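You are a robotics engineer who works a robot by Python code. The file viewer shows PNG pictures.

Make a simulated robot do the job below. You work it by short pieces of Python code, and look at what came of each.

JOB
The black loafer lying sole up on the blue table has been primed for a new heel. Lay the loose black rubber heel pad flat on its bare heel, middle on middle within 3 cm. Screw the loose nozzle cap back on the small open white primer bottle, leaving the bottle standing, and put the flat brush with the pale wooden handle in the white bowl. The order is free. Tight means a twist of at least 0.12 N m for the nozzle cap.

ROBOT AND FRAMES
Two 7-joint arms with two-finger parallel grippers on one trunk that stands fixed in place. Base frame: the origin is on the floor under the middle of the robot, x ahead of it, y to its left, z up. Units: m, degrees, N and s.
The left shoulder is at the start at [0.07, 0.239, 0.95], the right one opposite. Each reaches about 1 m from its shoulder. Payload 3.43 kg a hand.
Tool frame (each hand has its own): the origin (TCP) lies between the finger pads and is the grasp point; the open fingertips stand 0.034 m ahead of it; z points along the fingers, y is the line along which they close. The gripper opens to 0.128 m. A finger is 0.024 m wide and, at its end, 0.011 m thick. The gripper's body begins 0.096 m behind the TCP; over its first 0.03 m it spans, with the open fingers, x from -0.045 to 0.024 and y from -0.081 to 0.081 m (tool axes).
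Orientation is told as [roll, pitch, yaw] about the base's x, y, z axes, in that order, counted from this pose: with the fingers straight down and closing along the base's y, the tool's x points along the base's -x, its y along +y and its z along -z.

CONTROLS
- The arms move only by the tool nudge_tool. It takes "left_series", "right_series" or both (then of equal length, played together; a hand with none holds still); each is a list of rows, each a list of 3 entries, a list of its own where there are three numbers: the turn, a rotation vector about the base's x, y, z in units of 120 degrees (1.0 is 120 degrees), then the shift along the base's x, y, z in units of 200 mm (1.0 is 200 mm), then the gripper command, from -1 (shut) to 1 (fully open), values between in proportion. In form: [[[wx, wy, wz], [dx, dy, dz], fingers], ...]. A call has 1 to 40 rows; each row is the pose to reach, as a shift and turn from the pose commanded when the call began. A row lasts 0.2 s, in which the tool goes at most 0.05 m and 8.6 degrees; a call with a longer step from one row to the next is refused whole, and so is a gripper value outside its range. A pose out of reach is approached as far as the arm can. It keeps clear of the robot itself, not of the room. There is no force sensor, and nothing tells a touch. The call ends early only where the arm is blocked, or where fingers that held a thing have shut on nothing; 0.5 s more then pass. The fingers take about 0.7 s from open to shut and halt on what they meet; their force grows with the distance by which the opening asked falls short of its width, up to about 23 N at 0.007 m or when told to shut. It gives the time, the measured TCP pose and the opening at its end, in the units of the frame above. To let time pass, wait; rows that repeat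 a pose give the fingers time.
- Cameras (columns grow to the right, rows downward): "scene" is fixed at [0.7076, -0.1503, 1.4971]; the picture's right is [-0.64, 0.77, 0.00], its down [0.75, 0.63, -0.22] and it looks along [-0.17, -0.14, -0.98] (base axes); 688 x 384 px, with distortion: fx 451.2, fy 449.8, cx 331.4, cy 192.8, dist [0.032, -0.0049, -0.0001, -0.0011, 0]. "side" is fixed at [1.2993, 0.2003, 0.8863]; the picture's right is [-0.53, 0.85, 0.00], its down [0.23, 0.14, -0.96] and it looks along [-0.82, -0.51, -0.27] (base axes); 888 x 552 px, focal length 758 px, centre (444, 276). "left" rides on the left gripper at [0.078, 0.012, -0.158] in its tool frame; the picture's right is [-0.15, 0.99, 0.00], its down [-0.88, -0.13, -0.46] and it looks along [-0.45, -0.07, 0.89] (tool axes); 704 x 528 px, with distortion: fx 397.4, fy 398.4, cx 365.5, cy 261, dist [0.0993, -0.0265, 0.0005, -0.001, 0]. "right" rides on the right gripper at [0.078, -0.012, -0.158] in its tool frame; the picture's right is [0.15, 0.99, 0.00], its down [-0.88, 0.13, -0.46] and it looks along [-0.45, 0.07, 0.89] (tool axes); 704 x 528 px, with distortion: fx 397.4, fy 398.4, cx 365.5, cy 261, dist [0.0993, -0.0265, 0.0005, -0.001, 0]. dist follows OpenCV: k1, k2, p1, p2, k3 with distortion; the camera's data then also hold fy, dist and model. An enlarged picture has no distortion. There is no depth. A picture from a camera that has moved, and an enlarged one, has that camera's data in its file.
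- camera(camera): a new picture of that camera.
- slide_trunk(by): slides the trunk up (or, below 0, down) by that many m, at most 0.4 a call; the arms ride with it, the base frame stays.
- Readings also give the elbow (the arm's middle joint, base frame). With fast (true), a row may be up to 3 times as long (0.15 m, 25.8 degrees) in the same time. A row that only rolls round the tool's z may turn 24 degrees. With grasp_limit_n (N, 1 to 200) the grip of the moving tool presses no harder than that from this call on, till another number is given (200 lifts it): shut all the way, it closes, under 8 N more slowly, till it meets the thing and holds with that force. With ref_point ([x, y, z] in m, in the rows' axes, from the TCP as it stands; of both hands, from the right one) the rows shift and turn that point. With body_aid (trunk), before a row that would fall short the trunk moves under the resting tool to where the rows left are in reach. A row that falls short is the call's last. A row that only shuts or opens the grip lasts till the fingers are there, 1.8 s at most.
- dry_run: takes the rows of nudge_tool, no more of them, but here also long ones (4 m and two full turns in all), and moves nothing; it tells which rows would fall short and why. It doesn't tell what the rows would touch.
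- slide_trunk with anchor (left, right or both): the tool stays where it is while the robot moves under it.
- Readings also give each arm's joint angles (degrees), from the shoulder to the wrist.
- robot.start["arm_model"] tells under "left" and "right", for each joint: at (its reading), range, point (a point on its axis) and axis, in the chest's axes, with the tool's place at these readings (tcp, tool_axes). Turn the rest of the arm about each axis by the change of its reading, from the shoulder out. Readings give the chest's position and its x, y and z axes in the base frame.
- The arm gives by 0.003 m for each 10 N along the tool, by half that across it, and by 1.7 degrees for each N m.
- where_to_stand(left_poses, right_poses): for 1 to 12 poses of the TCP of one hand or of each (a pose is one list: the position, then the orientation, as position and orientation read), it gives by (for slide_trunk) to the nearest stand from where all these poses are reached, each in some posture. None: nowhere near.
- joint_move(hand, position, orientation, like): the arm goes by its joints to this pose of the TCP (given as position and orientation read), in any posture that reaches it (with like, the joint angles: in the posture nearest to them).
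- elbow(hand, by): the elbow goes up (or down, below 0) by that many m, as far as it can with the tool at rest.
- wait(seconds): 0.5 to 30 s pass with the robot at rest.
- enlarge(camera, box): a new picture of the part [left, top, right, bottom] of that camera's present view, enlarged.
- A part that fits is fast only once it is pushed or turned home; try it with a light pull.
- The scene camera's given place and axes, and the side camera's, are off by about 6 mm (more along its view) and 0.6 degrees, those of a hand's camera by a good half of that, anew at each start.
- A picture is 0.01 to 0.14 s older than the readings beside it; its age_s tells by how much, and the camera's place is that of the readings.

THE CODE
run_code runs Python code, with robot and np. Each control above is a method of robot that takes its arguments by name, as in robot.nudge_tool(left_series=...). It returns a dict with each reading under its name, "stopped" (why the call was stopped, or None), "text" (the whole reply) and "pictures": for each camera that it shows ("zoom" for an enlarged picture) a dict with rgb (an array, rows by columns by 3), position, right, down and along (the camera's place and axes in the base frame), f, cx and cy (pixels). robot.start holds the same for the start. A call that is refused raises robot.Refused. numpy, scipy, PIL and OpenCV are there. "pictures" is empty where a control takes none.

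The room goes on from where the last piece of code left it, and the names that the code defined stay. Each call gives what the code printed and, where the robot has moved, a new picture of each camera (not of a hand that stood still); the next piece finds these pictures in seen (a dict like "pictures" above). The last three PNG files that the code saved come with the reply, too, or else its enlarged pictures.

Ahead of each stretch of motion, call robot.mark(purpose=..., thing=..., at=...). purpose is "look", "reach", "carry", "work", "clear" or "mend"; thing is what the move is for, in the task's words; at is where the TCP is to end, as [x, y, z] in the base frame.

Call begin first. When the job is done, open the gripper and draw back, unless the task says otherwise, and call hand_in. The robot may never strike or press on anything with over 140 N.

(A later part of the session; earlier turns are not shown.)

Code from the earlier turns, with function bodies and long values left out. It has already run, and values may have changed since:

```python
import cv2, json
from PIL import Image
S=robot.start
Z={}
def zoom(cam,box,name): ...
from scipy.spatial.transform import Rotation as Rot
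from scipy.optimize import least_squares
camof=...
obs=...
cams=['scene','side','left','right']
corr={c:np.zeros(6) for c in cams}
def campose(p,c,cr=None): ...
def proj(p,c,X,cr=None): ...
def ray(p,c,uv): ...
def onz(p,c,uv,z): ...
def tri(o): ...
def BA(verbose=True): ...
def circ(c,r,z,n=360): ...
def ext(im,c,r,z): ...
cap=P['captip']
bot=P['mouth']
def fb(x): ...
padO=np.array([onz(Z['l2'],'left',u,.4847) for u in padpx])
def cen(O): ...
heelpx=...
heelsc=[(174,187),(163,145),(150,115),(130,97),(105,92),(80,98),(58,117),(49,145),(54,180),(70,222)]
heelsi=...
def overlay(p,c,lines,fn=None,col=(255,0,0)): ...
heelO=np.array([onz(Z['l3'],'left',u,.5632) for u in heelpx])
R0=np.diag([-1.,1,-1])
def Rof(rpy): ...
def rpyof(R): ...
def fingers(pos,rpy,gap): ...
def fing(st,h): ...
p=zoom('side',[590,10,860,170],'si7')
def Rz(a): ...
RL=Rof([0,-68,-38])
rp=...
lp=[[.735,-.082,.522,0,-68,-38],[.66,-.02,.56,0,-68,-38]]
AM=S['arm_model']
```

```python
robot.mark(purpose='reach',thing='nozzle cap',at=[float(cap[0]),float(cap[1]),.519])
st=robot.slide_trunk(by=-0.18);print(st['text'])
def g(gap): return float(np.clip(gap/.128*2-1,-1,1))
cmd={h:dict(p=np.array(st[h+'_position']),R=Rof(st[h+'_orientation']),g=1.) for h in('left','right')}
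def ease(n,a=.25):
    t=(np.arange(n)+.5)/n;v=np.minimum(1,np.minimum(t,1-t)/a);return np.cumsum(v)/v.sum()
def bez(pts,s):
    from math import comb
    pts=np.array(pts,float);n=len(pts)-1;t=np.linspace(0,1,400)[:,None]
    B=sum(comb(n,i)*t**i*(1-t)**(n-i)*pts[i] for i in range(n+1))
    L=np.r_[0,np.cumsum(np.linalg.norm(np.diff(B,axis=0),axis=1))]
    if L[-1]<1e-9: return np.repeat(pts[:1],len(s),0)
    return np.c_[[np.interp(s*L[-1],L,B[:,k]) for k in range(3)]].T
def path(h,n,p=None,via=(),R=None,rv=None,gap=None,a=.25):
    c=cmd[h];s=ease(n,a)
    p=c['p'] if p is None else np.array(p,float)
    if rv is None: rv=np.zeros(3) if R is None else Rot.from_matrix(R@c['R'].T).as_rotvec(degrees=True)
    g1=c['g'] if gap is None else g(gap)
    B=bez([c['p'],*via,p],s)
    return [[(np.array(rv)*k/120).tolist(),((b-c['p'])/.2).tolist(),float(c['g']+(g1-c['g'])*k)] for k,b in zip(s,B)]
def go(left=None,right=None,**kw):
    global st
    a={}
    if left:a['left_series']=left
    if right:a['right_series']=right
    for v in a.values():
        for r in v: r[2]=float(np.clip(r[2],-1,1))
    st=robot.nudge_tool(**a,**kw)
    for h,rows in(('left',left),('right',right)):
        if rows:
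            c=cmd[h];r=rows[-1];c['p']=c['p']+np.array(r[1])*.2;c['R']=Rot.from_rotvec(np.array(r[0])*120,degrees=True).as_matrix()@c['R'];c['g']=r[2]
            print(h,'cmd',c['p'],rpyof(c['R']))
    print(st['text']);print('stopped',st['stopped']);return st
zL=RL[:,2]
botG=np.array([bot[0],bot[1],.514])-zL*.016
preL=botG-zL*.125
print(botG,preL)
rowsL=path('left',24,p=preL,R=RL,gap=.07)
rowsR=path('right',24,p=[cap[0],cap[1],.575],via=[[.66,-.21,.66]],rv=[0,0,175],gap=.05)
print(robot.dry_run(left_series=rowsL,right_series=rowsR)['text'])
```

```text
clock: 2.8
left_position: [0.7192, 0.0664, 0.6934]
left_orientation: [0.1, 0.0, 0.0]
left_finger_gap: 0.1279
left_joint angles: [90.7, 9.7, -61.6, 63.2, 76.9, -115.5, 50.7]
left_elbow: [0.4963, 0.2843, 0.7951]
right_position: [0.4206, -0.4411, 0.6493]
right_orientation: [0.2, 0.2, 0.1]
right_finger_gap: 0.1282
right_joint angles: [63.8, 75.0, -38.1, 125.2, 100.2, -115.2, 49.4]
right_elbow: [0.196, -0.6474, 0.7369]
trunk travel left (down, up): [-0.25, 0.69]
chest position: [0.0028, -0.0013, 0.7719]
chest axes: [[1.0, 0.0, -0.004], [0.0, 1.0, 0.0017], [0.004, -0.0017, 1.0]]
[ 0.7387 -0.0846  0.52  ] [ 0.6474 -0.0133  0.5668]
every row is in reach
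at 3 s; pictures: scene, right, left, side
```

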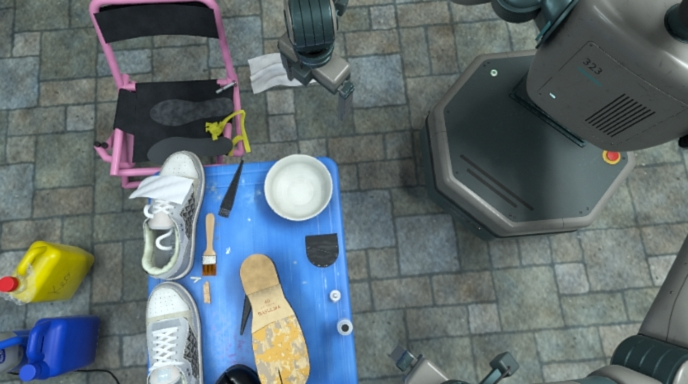

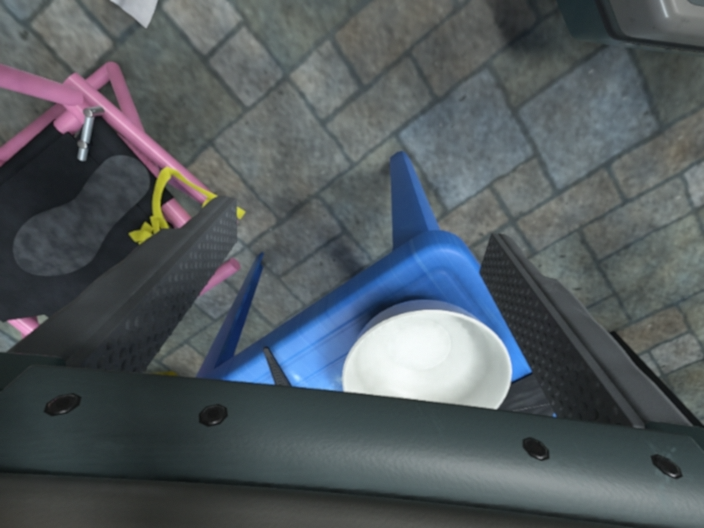

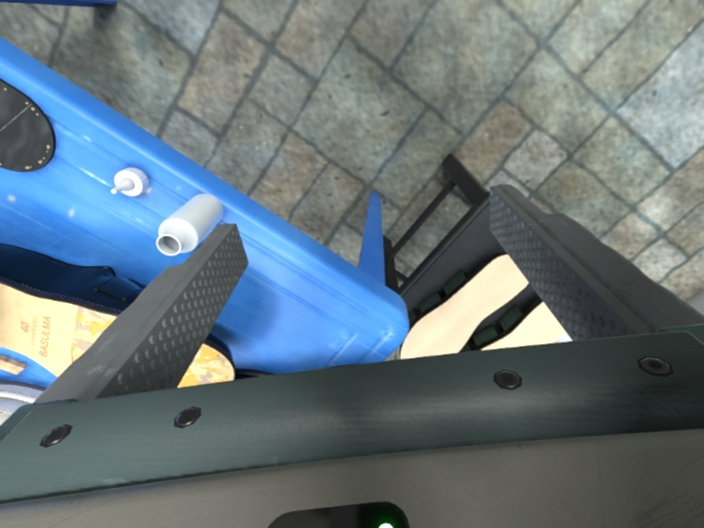

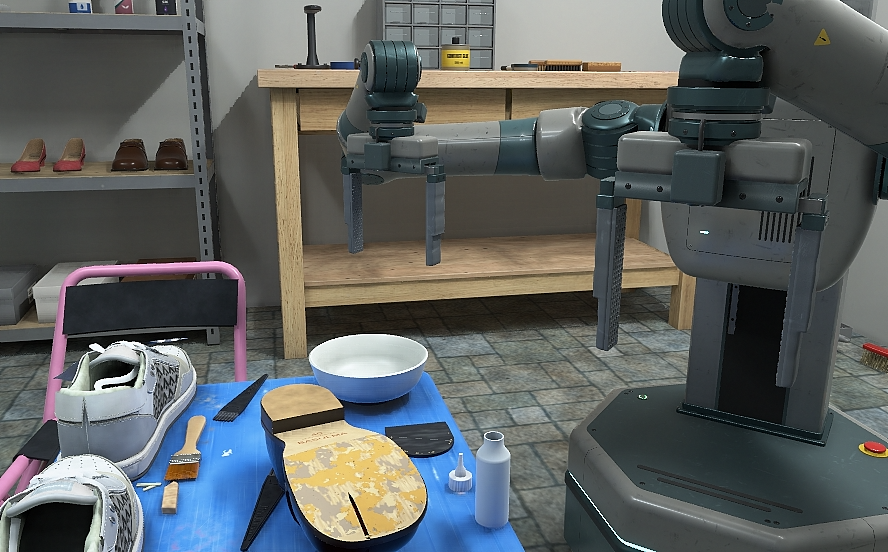

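```python
def pose_row(h,p,rv,gg=None):
    c=cmd[h];return [(np.array(rv)/120).tolist(),((np.array(p)-c['p'])/.2).tolist(),c['g'] if gg is None else gg]
for yw in(185,195,205):
    rowsR=path('right',28,p=[cap[0],cap[1],.575],via=[[.69,-.175,.66]],rv=[0,0,yw],gap=.044,a=.15)
    rowsR+=[pose_row('right',[*cap[:2],.519],[0,0,yw]),pose_row('right',[*cap[:2],.62],[0,0,yw]),pose_row('right',[*bot[:2],.62],[0,0,yw]),pose_row('right',[*bot[:2],.596],[0,0,yw])]
    rowsR+=[pose_row('right',[*bot[:2],.596],[0,0,a]) for a in(90,0,-90,-135,-145,-155)]
    print(yw,robot.dry_run(right_series=rowsR)['text'])
```

```text
185 right hand would fall short: row 38 (row 38: joint 3, 7 at its end (1 is at the shoulder); short by 0.003 m and 11.0 degrees; another posture of the arm reaches the last pose; with body_aid the robot looks for a place from which the rows are in reach)
195 right hand would fall short: row 38 (row 38: joint 3, 7 at its end (1 is at the shoulder); short by 0.003 m and 11.0 degrees; another posture of the arm reaches the last pose; with body_aid the robot looks for a place from which the rows are in reach)
205 right hand would fall short: row 38 (row 38: joint 3, 7 at its end (1 is at the shoulder); short by 0.003 m and 11.0 degrees; another posture of the arm reaches the last pose; with body_aid the robot looks for a place from which the rows are in reach)
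at 3 s; pictures: scene, side
```

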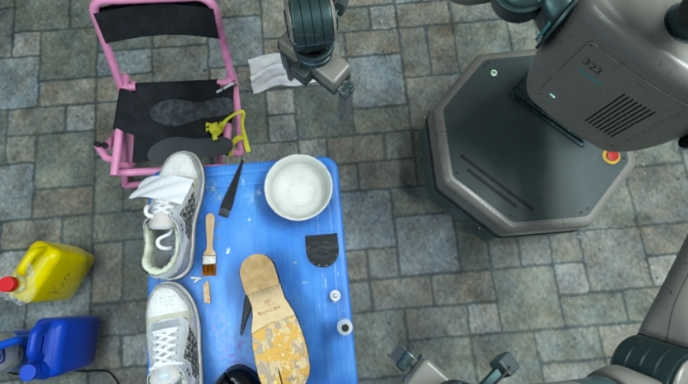

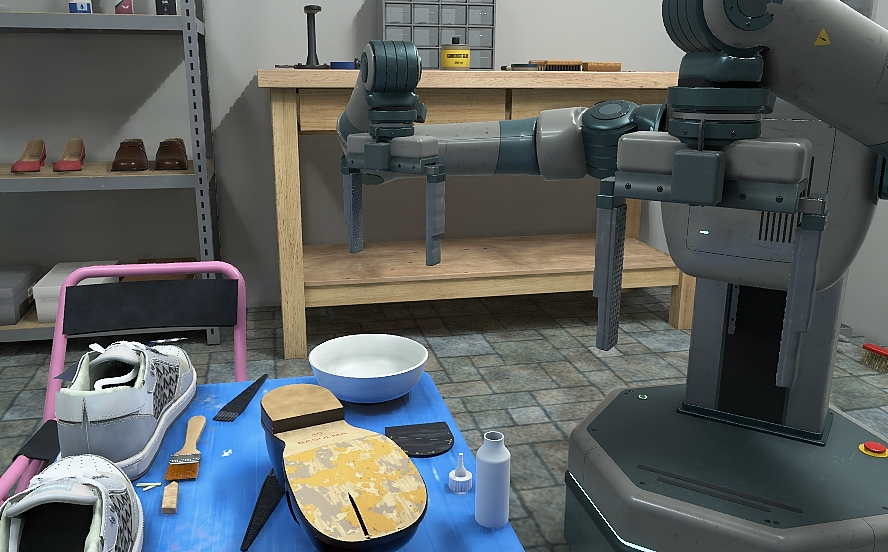

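```python
robot.mark(purpose='reach',thing='nozzle cap',at=[float(cap[0]),float(cap[1]),.519])
rowsL=path('left',18,p=preL,R=RL,gap=.07);rowsL+=[rowsL[-1]]*10
rowsR=path('right',28,p=[cap[0],cap[1],.565],via=[[.66,-.21,.66],[cap[0],cap[1],.64]],rv=[0,0,200],gap=.046,a=.15)
go(rowsL,rowsR)
def look(cam,X,half,name,lines=None,fn=None):
    p=robot.camera(camera=cam)['pictures'][cam];u=proj(p,cam,np.array(X));H,W=p['rgb'].shape[:2]
    b=[max(0,int(u[0]-half*W/H)),max(0,int(u[1]-half)),min(W,int(u[0]+half*W/H)),min(H,int(u[1]+half))]
    q=robot.enlarge(camera=cam,box=b)['pictures']['zoom'];Z[name]=q;camof[name]=cam
    overlay(q,cam,lines or [],fn or name+'.png');return q
mod=[circ(cap,.0116,.482),circ(cap,.002,.5172),circ(bot,.009,.567)]+fing(st,'right')
look('side',[.73,-.125,.53],60,'s10',mod)
look('right',[.73,-.125,.53],90,'r10',mod)
look('left',[.73,-.125,.53],90,'l10',mod)
```

```text
left cmd [ 0.6474 -0.0133  0.5668] [ -0. -68. -38.]
right cmd [ 0.7155 -0.149   0.565 ] [   0.2    0.2 -159.9]
clock: 9.7
left_position: [0.6466, -0.0145, 0.568]
left_orientation: [-0.5, -67.7, -37.7]
left_finger_gap: 0.0717
left_joint angles: [62.5, 33.2, -74.9, 122.4, 16.6, -56.1, 58.3]
left_elbow: [0.4051, 0.4494, 0.6017]
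right_position: [0.7169, -0.1483, 0.5656]
right_orientation: [-0.2, -0.3, -160.1]
right_finger_gap: 0.0461
right_joint angles: [89.5, 24.1, -83.3, 74.5, 87.8, -96.1, -149.7]
right_elbow: [0.473, -0.3832, 0.7689]
left joints allow a turn about the tool's z of: [310.0, -180.0]
right joints allow a turn about the tool's z of: [320.0, -20.0]
trunk travel left (down, up): [-0.25, 0.69]
chest position: [0.0029, -0.0013, 0.7694]
chest axes: [[1.0, 0.0, -0.0046], [0.0, 1.0, -0.0001], [0.0046, 0.0001, 1.0]]
stopped None
at 10 s; pictures: scene, right, left, side, s10.png, r10.png, l10.png
```

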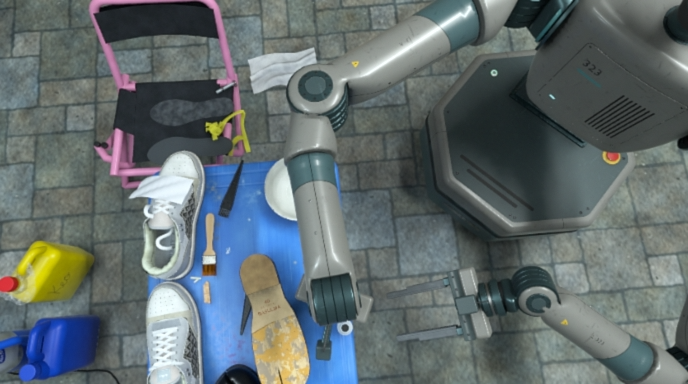

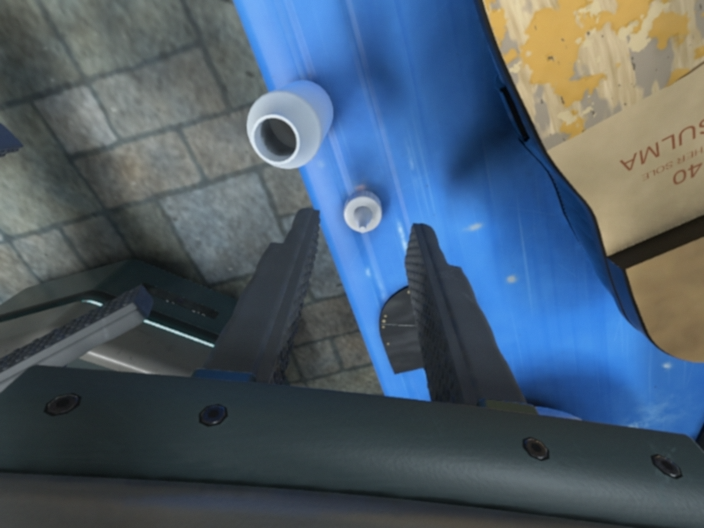

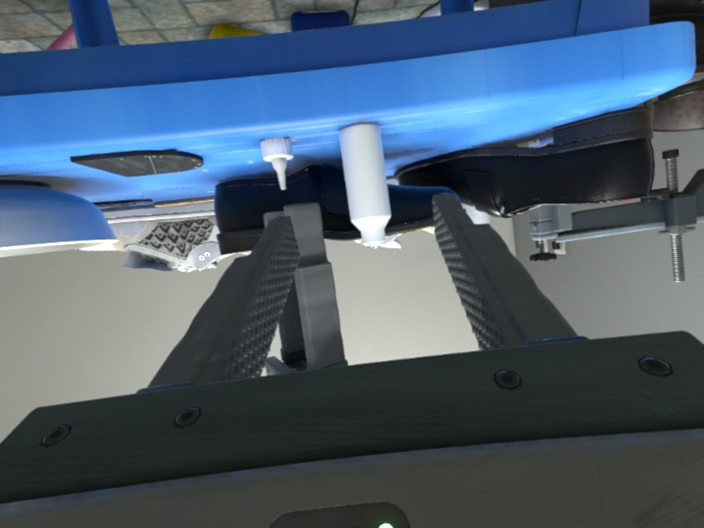

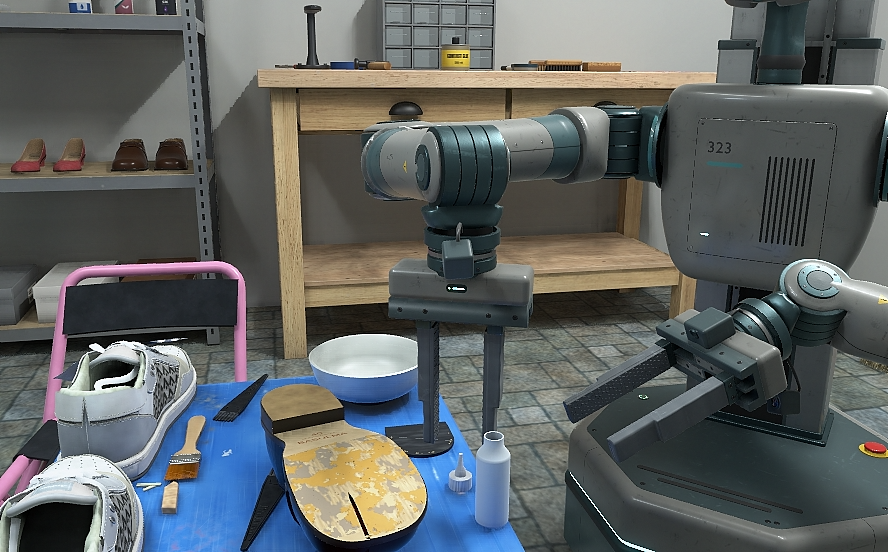

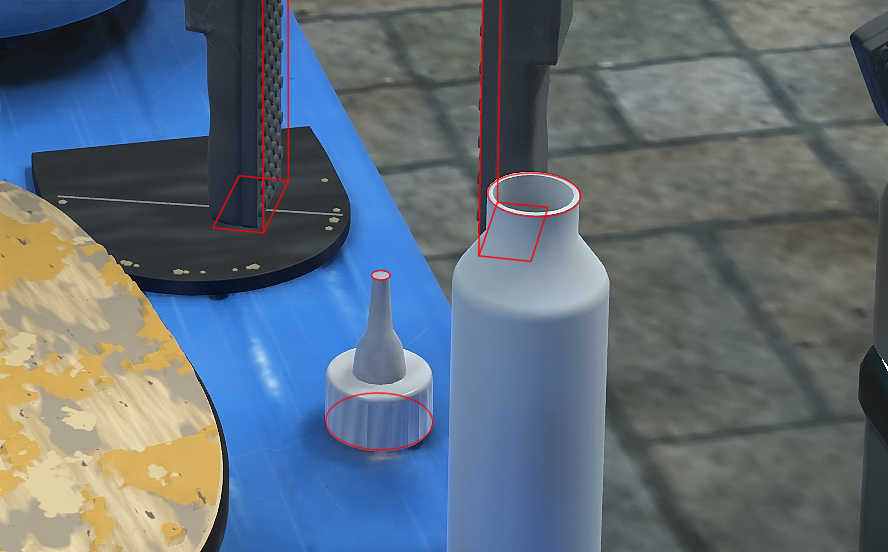

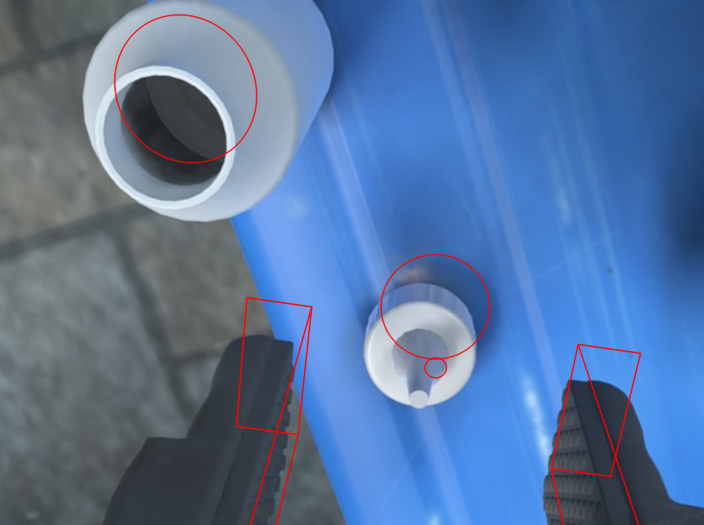

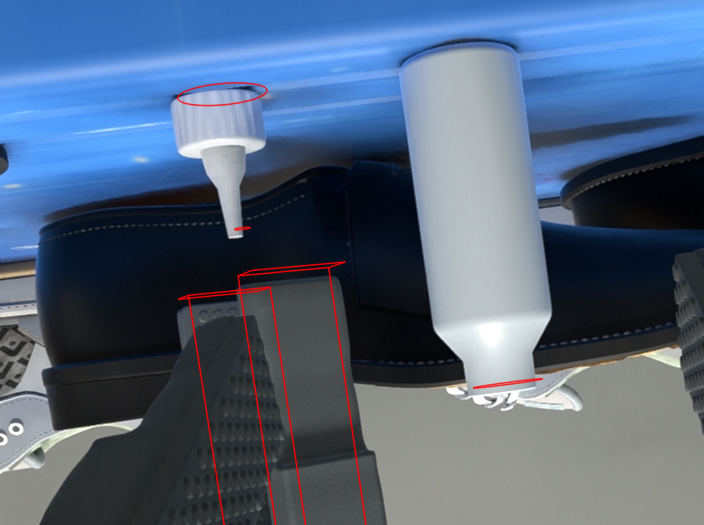

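```python
zoom('right',[270,180,470,330],'r11');camof['r11']='right'
zoom('right',[370,200,660,400],'r12');camof['r12']='right'
zoom('left',[50,110,330,290],'l11');camof['l11']='left'
ST={'0':S,'1':st}
```

```text
r11 (525, 704, 3) {'position': array([ 0.7847, -0.1104,  0.7241]), 'right': array([ 0.475 , -0.88  , -0.0045]), 'down': array([-0.7809, -0.4239,  0.4589]), 'along': array([-0.4057, -0.2145, -0.8885]), 'f': 1398.7, 'cx': 336.0, 'cy': 283.3, 'age_s': 0.124}
r12 (525, 704, 3) {'position': array([ 0.7847, -0.1104,  0.7241]), 'right': array([ 0.475 , -0.88  , -0.0045]), 'down': array([-0.7809, -0.4239,  0.4589]), 'along': array([-0.4057, -0.2145, -0.8885]), 'f': 1005.7, 'cx': -11.5, 'cy': 165.7, 'age_s': 0.124}
l11 (525, 704, 3) {'position': array([0.5144, 0.1029, 0.5578]), 'right': array([0.6537, 0.7449, 0.1336]), 'down': array([-0.1479, -0.0474,  0.9879]), 'along': array([ 0.7423, -0.6655,  0.0792]), 'f': 1054.6, 'cx': 796.7, 'cy': 421.2, 'age_s': 0.118}
at 10 s; pictures: 036_zoom.png, 037_zoom.png, 038_zoom.png
```

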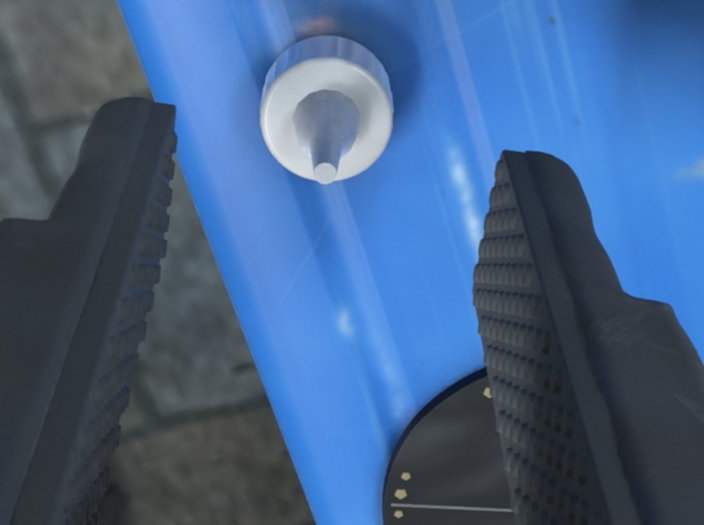

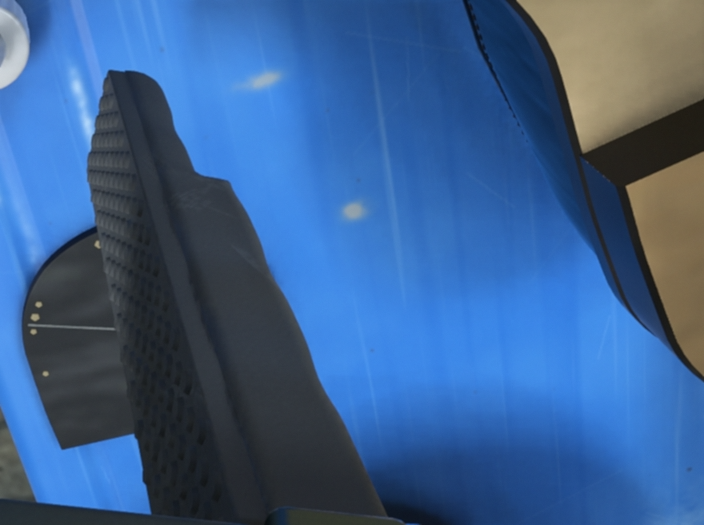

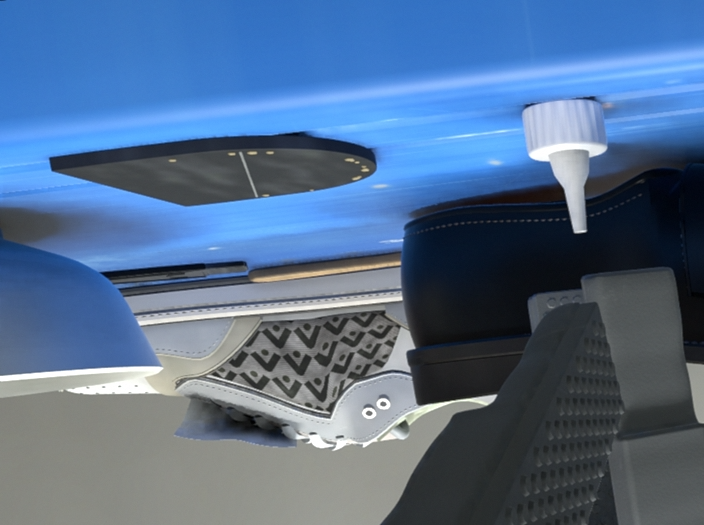

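```python
stof={n:'0' for n in camof}
for n in('s10','r10','l10','r11','r12','l11'):stof[n]='1'
obs['captip'].update(r10=(418.5,399),r11=(325,173),l10=(236,238),l11=(579,232))
obs['mouth'].update(r10=(165,137),l10=(502,392))
obs['padA'].update(r12=(62,449),l11=(51,170))
obs['padB'].update(l11=(187,206))
obs['line2'].update(r11=(391,505),r12=(29,325),l11=(241,153))
obs['line1'].update(l11=(257,197))
obs['spot'].update(r12=(354,211))
obs['heel1'].update(r12=(626,186))
# finger corner obs: (image, hand, sx, sy, uv)
fobs=[('r11','right',1,-1,(175,105)),('r11','right',1,1,(503,150)),('r1','right',1,1,(548,51)),('r1','right',-1,1,(516,155)),
('s10','right',1,1,(260,232)),('l11','right',-1,1,(531,294)),('l11','left',1,-1,(553,306)),('l11','left',-1,-1,(622,408)),
('si6','right',-1,-1,(300,486)),('si6','right',1,-1,(335,484)),('si7','left',-1,-1,(109,413)),('si7','left',1,-1,(140,409))]
def fpt(s,h,sx,sy,w=.011,d=.0005):
    return np.array(s[h+'_position'])+Rof(s[h+'_orientation'])@[sx*w,sy*(s[h+'_finger_gap']/2+d),.034]
for im,h,sx,sy,uv in fobs:print(im,h,sx,sy,uv,proj(Z[im],camof[im],fpt(ST[stof[im]],h,sx,sy)))
```

```text
r11 right 1 -1 (175, 105) [192.9994  69.3327]
r11 right 1 1 (503, 150) [515.623  114.7235]
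r1 right 1 1 (548, 51) [557.5061  33.2713]
r1 right -1 1 (516, 155) [525.3126 134.6758]
s10 right 1 1 (260, 232) [261.8737 230.0444]
l11 right -1 1 (531, 294) [540.3233 283.5323]
l11 left 1 -1 (553, 306) [598.6863 293.0838]
l11 left -1 -1 (622, 408) [623.5394 394.4635]
si6 right -1 -1 (300, 486) [302.6648 485.5978]
si6 right 1 -1 (335, 484) [337.7853 481.5789]
si7 left -1 -1 (109, 413) [108.9425 415.8188]
si7 left 1 -1 (140, 409) [140.4623 409.3907]
at 10 s; pictures: none, as the robot has not moved
```

```python
fobs[6]=('l11','left',1,-1,(595,304))
herr={}
def hcorr(p,c,e,s):
    # hand pose error e (shift, rotvec about TCP) applied to picture p
    q=dict(p);T=np.array(s[c+'_position']);R=Rot.from_rotvec(e[3:]).as_matrix()
    q['position']=T+e[:3]+R@(np.array(p['position'])-T)
    for k in('right','down','along'):q[k]=R@np.array(p[k])
    return q
def BA2(sp=.0007,sr=.2,verbose=True):
    names=list(obs);hs=[(k,h) for k in ST for h in('left','right')]
    x0=np.concatenate([corr[c] for c in cams]+[tri(obs[n]) for n in names]+[np.zeros(6*len(hs)),[.011,.0005]])
    o=24+3*len(names)
    def f(x,det=False):
        r=[];D={}
        for i,c in enumerate(cams):
            s=1 if i<2 else .6
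            r+=list(x[6*i:6*i+3]/(np.array([.004,.004,.007])*s))+list(x[6*i+3:6*i+6]/(np.radians(.45)*s))
        E={k:x[o+6*i:o+6*i+6] for i,k in enumerate(hs)}
        for e in E.values(): r+=list(e[:3]/sp)+list(e[3:]/np.radians(sr))
        Q={im:(hcorr(Z[im],camof[im],E[stof[im],camof[im]],ST[stof[im]]) if camof[im] in('left','right') else Z[im]) for im in stof}
        def pr(im,X):
            i=cams.index(camof[im]);return proj(Q[im],camof[im],X,x[6*i:6*i+6])
        for j,n in enumerate(names):
            for im,uv in obs[n].items():
                d=pr(im,x[24+3*j:27+3*j])-uv;r+=list(d/1.2);D[n,im]=d
        for im,h,sx,sy,uv in fobs:
            s=ST[stof[im]];e=E[stof[im],h];T=np.array(s[h+'_position'])
            X=T+e[:3]+Rot.from_rotvec(e[3:]).apply(fpt(s,h,sx,sy,x[-2],x[-1])-T)
            d=pr(im,X)-uv;r+=list(d/2);D[h,sx,sy,im]=d
        r+=[(x[-2]-.011)/.001,(x[-1]-.0005)/.001]
        return (D,E) if det else np.array(r)
    s=least_squares(f,x0,x_scale=1e-3,max_nfev=8);D,E=f(s.x,True);herr.update(E)
    for i,c in enumerate(cams): corr[c]=s.x[6*i:6*i+6]; print(c,corr[c][:3],np.degrees(corr[c][3:]))
    for k,e in E.items():print(k,e[:3],np.degrees(e[3:]))
    print('w,d',s.x[-2:],'cost',s.cost)
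    print({k:np.round(v,1).tolist() for k,v in D.items() if np.abs(v).max()>2})
    P={n:s.x[24+3*j:27+3*j] for j,n in enumerate(names)}
    for n in names:print(n,P[n])
    return P
P=BA2()
```

```text
scene [-0.0017 -0.0004 -0.0011] [-0.0885 -0.5582 -0.0322]
side [-0.004   0.0005  0.0052] [ 0.2584  0.1351 -0.4183]
left [ 0.0011 -0.0016  0.0013] [ 0.0699  0.0126 -0.0832]
right [ 0.0027 -0.0062 -0.0001] [0.0023 0.0161 0.4041]
('0', 'left') [ 0.0002 -0.0002  0.0004] [-0.0611 -0.0969  0.0529]
('0', 'right') [0.0002 0.0001 0.0002] [-0.1138 -0.2171 -0.0075]
('1', 'left') [ 0.0001  0.0004 -0.0001] [ 0.05    0.0632 -0.0074]
('1', 'right') [-0.0005 -0.0002 -0.0004] [-0.0089 -0.05    0.1424]
w,d [0.0112 0.0007] cost 45.75231887213589
{('right', 1, 1, 'r11'): [-0.8, -3.3], ('right', 1, 1, 'r1'): [-0.6, 5.5], ('right', -1, 1, 'r1'): [-0.2, 3.3], ('right', 1, 1, 's10'): [-2.5, 0.4], ('right', -1, 1, 'l11'): [5.7, -2.1]}
padA [ 0.6063 -0.2338  0.4845]
padB [ 0.6567 -0.2844  0.4848]
captip [ 0.7138 -0.1488  0.5169]
mouth [ 0.7489 -0.0939  0.5664]
heel1 [ 0.7684 -0.2511  0.5623]
heel2 [ 0.8283 -0.2872  0.5624]
line1 [ 0.6724 -0.2652  0.485 ]
line2 [ 0.643  -0.2016  0.4853]
splat [ 0.7928 -0.3959  0.4811]
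bbtip [ 0.6161 -0.5124  0.4833]
hend [ 0.7562 -0.4837  0.486 ]
br1 [ 0.8704 -0.4006  0.4853]
br2 [ 0.8492 -0.3771  0.485 ]
fer1 [ 0.8375 -0.4299  0.4881]
fer2 [ 0.8175 -0.4078  0.4877]
wood [ 0.8708 -0.3841  0.4889]
spot [ 0.7162 -0.2633  0.4817]
at 10 s; pictures: none, as the robot has not moved
```

```python
cap=P['captip'];bot=P['mouth']
def tgt(h,X): return cmd[h]['p']+np.array(X)-np.array(st[h+'_position'])
def hold(rows,n=1,gg=None):
    r=rows[-1];return rows+[[r[0],r[1],r[2] if gg is None else gg] for _ in range(n)]
T=[cap[0]+.0004,cap[1]+.0001,.5185]
robot.mark(purpose='reach',thing='nozzle cap',at=[float(v) for v in T])
rows=path('right',5,p=tgt('right',T),gap=.04);rows=hold(rows,1);rows=hold(rows,1,-1)
go(right=rows,grasp_limit_n=20)
mod=[circ(cap,.0116,.4815),circ(cap,.002,.5169),circ(bot,.009,.5664)]
look('side',[.72,-.14,.51],50,'s20',mod)
look('right',[*cap[:2],.50],60,'r20',mod)
look('left',[*cap[:2],.50],50,'l20',mod)
```

```text
right cmd [ 0.7128 -0.1494  0.5179] [   0.2    0.2 -159.9]
clock: 12.0
left_position: [0.6465, -0.0148, 0.5678]
left_orientation: [-0.5, -67.7, -37.7]
left_finger_gap: 0.0717
left_joint angles: [62.5, 33.2, -74.9, 122.4, 16.6, -56.2, 58.3]
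left_elbow: [0.4051, 0.4494, 0.6017]
right_position: [0.7138, -0.1489, 0.5168]
right_orientation: [0.1, 0.0, -160.1]
right_finger_gap: 0.0222
right_joint angles: [85.6, 24.6, -84.1, 75.7, 84.9, -92.8, -149.0]
right_elbow: [0.472, -0.3885, 0.7446]
right joints allow a turn about the tool's z of: [320.0, -20.0]
trunk travel left (down, up): [-0.25, 0.69]
chest position: [0.0028, -0.0014, 0.7694]
chest axes: [[1.0, 0.0, -0.0046], [0.0, 1.0, 0.0], [0.0046, 0.0, 1.0]]
stopped None
at 12 s; pictures: scene, right, side, s20.png, r20.png, l20.png
```

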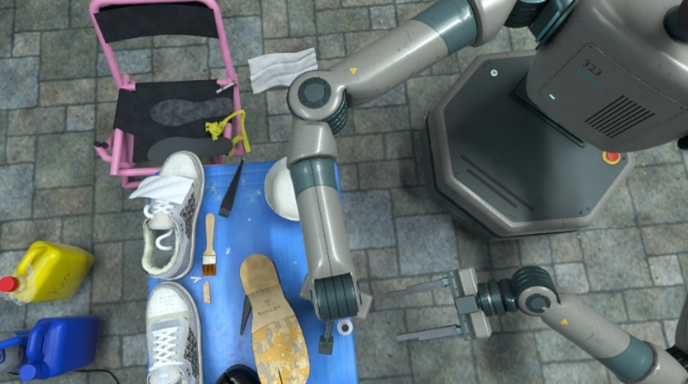

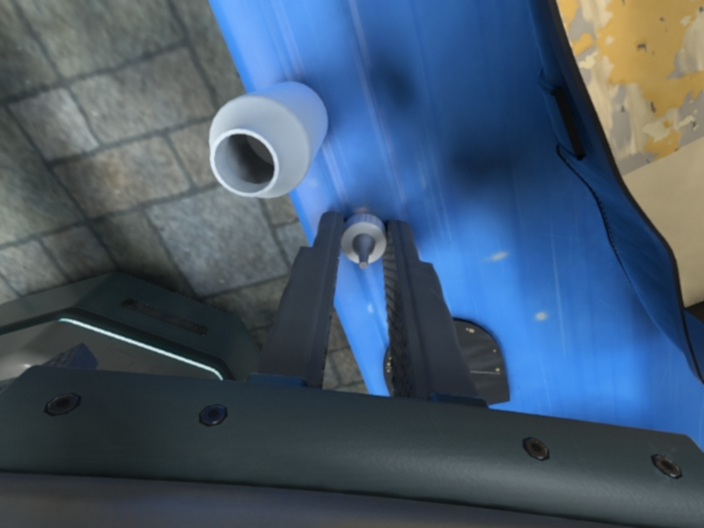

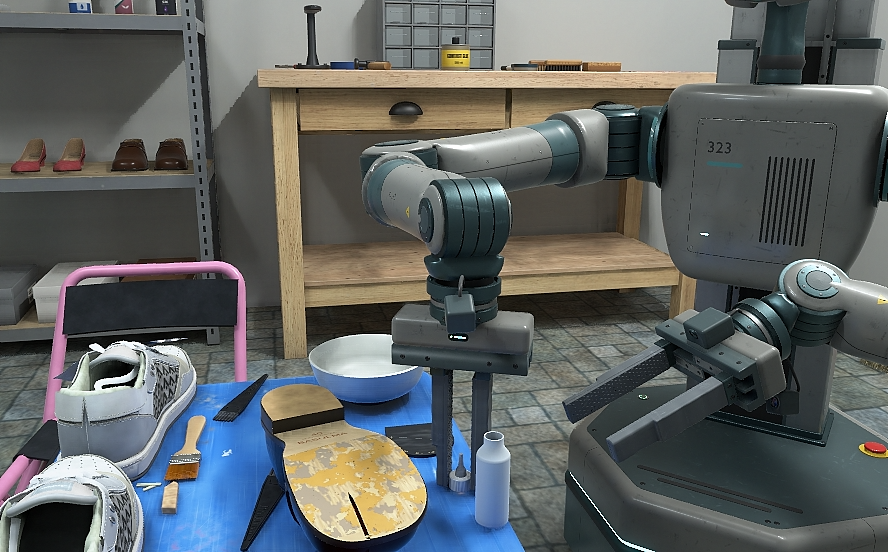

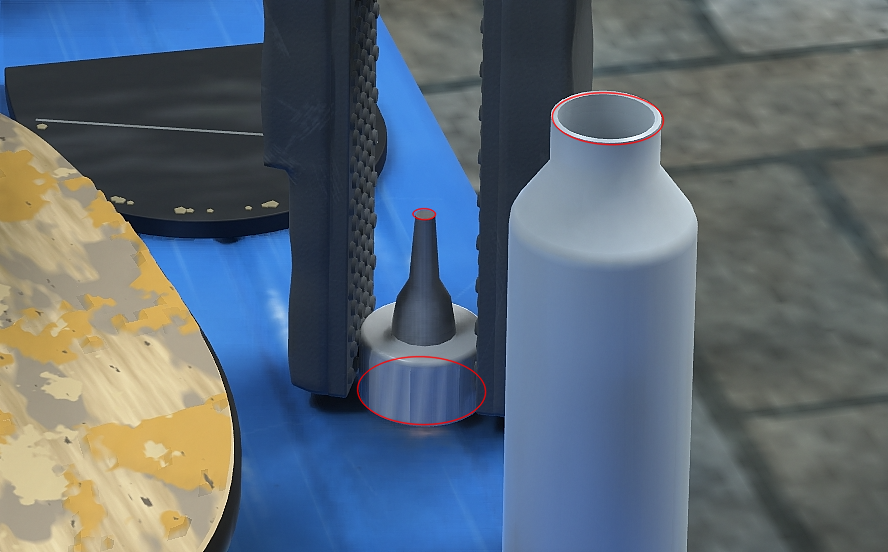

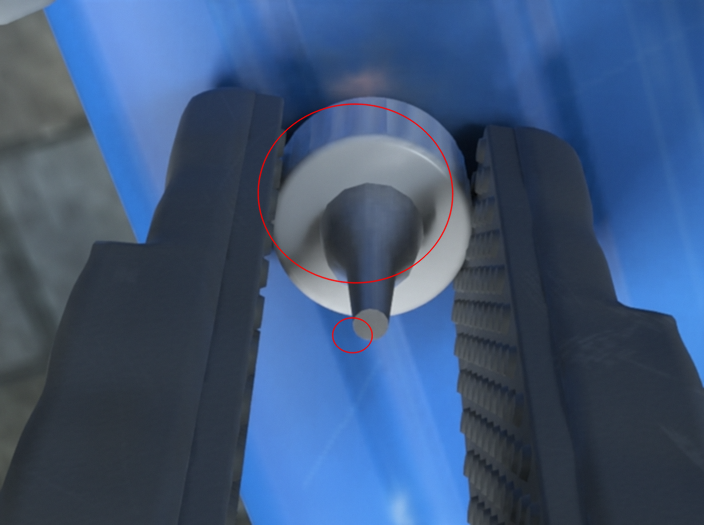

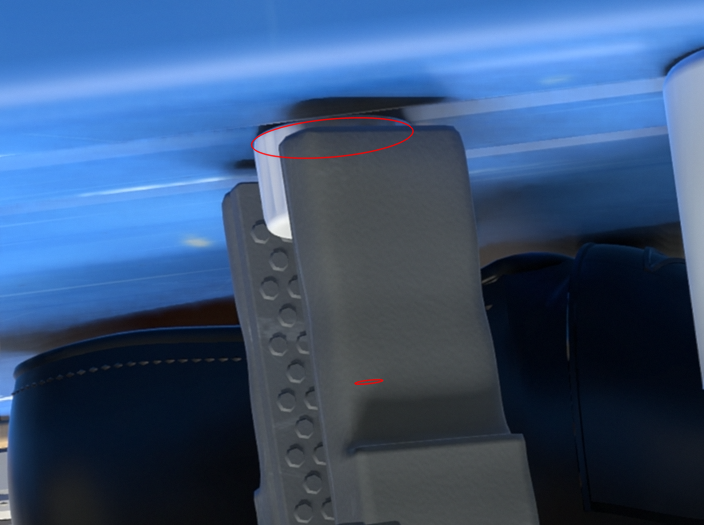

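```python
ST['2']=st
T=[bot[0],bot[1],.611]
robot.mark(purpose='carry',thing='nozzle cap',at=[float(bot[0]),float(bot[1]),.595])
p0=cmd['right']['p'];pe=np.array(T)+[-.001,-.0005,0]
rowsR=path('right',12,p=pe,via=[p0+[0,0,.09],p0+[0,0,.125],pe+[-.005,-.008,.025]])
botG=np.array([bot[0],bot[1],.514])-zL*.016
rl=path('left',9,p=tgt('left',botG-[0.0001,.0004,0]),gap=.056)
rowsL=[[[0,0,0],[0,0,0],cmd['left']['g']]]*3+rl
for r,l in zip(rowsR,rowsL):print(p0+np.array(r[1])*.2,cmd['left']['p']+np.array(l[1])*.2)
rowsL=hold(hold(rowsL,1),1,-1);rowsR=hold(rowsR,2)
d=robot.dry_run(left_series=rowsL,right_series=rowsR)['text'];print(d)
if d.startswith('every'):
    go(rowsL,rowsR,grasp_limit_n=20)
    mod=[circ(bot,.009,.5664),circ(bot,.002,.611)]
    look('side',[*bot[:2],.56],70,'s30',mod)
    look('right',[*bot[:2],.58],60,'r30',mod)
    look('left',[*bot[:2],.56],110,'l30',mod)
```

```text
[ 0.7128 -0.1494  0.5209] [ 0.6474 -0.0133  0.5668]
[ 0.7128 -0.1494  0.5301] [ 0.6474 -0.0133  0.5668]
[ 0.7128 -0.1493  0.5453] [ 0.6474 -0.0133  0.5668]
[ 0.7131 -0.1489  0.5636] [ 0.6504 -0.0156  0.5653]
[ 0.7139 -0.1477  0.5818] [ 0.6593 -0.0225  0.5605]
[ 0.7156 -0.145   0.5998] [ 0.6726 -0.0329  0.5535]
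[ 0.7195 -0.1389  0.6164] [ 0.686  -0.0432  0.5464]
[ 0.7271 -0.1269  0.6275] [ 0.6993 -0.0536  0.5394]
[ 0.7368 -0.1117  0.6276] [ 0.7127 -0.064   0.5323]
[ 0.744  -0.1004  0.6207] [ 0.7261 -0.0744  0.5253]
[ 0.7472 -0.0955  0.6138] [ 0.735  -0.0813  0.5206]
[ 0.7479 -0.0944  0.611 ] [ 0.738  -0.0836  0.519 ]
every row is in reach
left cmd [ 0.738  -0.0836  0.519 ] [ -0. -68. -38.]
right cmd [ 0.7479 -0.0944  0.611 ] [   0.2    0.2 -159.9]
clock: 16.0
left_position: [0.738, -0.0842, 0.5186]
left_orientation: [-0.3, -67.9, -37.9]
left_finger_gap: 0.0298
left_joint angles: [62.9, 21.3, -77.1, 99.1, 15.2, -44.5, 55.4]
left_elbow: [0.4399, 0.3657, 0.5871]
right_position: [0.7493, -0.0926, 0.612]
right_orientation: [0.1, 0.0, -160.2]
right_finger_gap: 0.0222
right_joint angles: [93.3, 14.0, -81.9, 60.6, 88.2, -99.2, -153.2]
right_elbow: [0.4929, -0.3126, 0.7973]
left joints allow a turn about the tool's z of: [320.0, -160.0]
right joints allow a turn about the tool's z of: [320.0, -10.0]
trunk travel left (down, up): [-0.25, 0.69]
chest position: [0.0046, -0.0008, 0.7699]
chest axes: [[1.0, 0.0, -0.0049], [0.0, 1.0, 0.0], [0.0049, 0.0, 1.0]]
stopped None
at 16 s; pictures: scene, right, left, side, s30.png, r30.png, l30.png
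```

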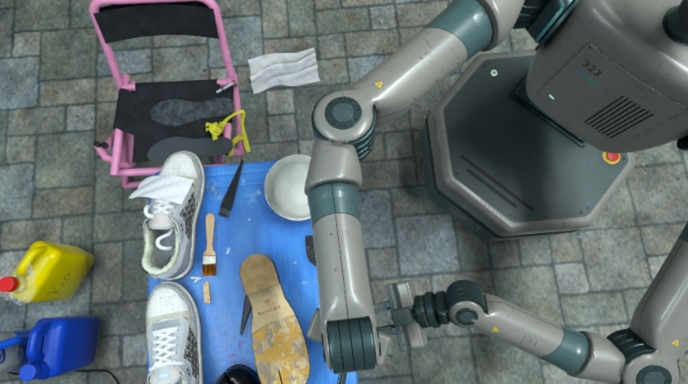

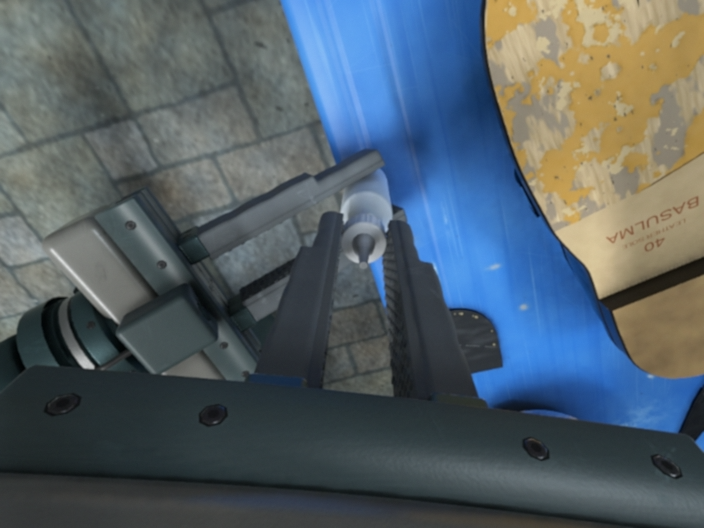

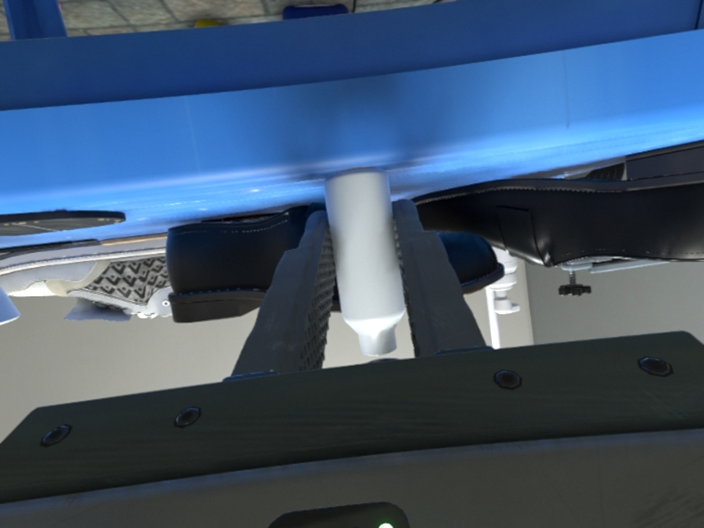

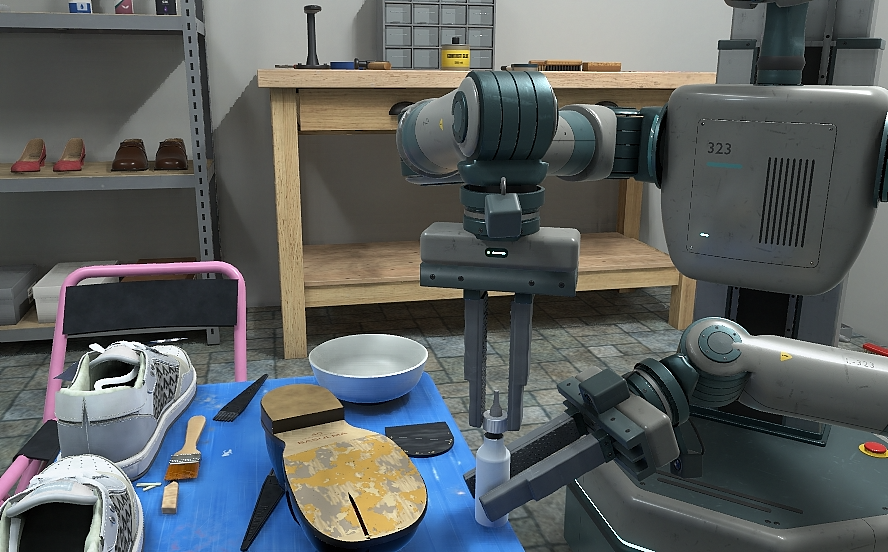

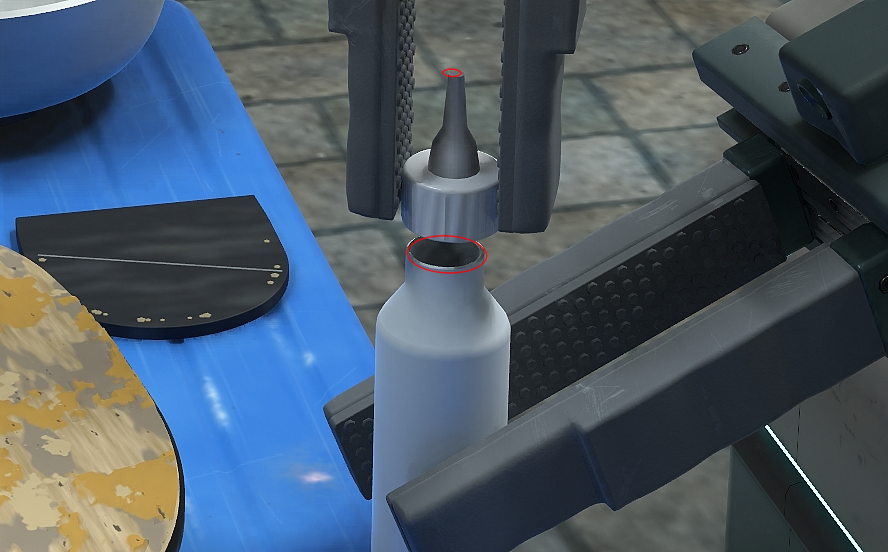

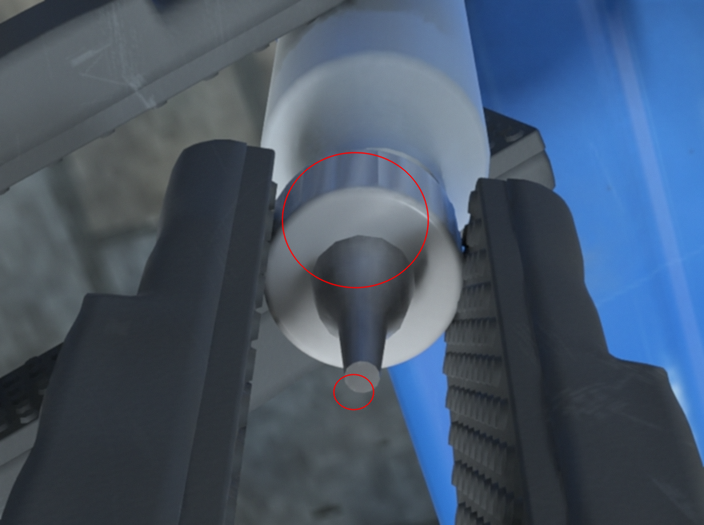

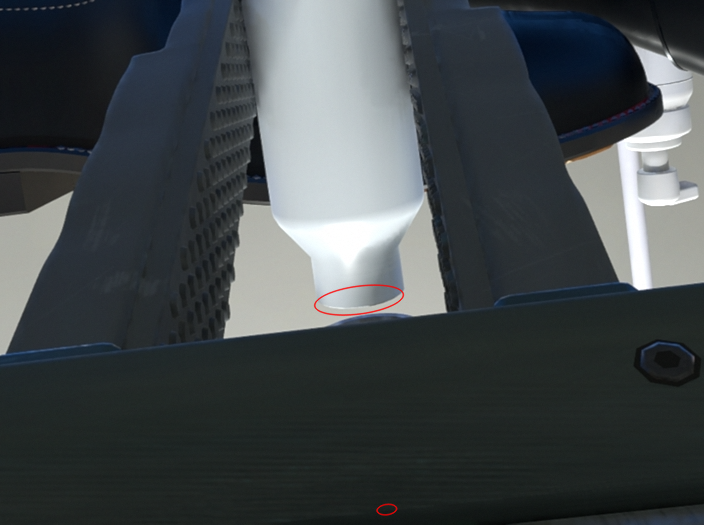

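```python
rows=path('right',5,p=cmd['right']['p']+[-.0004,-.0015,-.0165],via=[cmd['right']['p']+[-.0004,-.0015,-.002]])
go(right=rows)
def capmod(z): return [circ(bot,.0116,z-.0355),circ(bot,.002,z)]
mod=capmod(st['right_position'][2])
look('side',[*bot[:2],.57],46,'s31',mod)
look('right',[*bot[:2],.57],60,'r31')
look('left',[*bot[:2],.555],60,'l31',mod)
```

```text
right cmd [ 0.7475 -0.0959  0.5945] [   0.2    0.2 -159.9]
clock: 17.4
left_position: [0.7377, -0.0846, 0.5186]
left_orientation: [-0.3, -67.9, -38.0]
left_finger_gap: 0.0298
left_joint angles: [62.9, 21.3, -77.2, 99.1, 15.2, -44.5, 55.3]
left_elbow: [0.4395, 0.3665, 0.5875]
right_position: [0.7476, -0.0932, 0.5973]
right_orientation: [0.0, 0.1, -160.1]
right_finger_gap: 0.0222
right_joint angles: [92.1, 14.5, -82.0, 61.4, 87.5, -98.2, -153.0]
right_elbow: [0.4944, -0.3152, 0.7874]
right joints allow a turn about the tool's z of: [320.0, -10.0]
trunk travel left (down, up): [-0.25, 0.69]
chest position: [0.0043, -0.0007, 0.7699]
chest axes: [[1.0, 0.0, -0.0045], [0.0, 1.0, -0.0001], [0.0045, 0.0001, 1.0]]
stopped None
at 17 s; pictures: scene, right, side, s31.png, r31.png, l31.png
```

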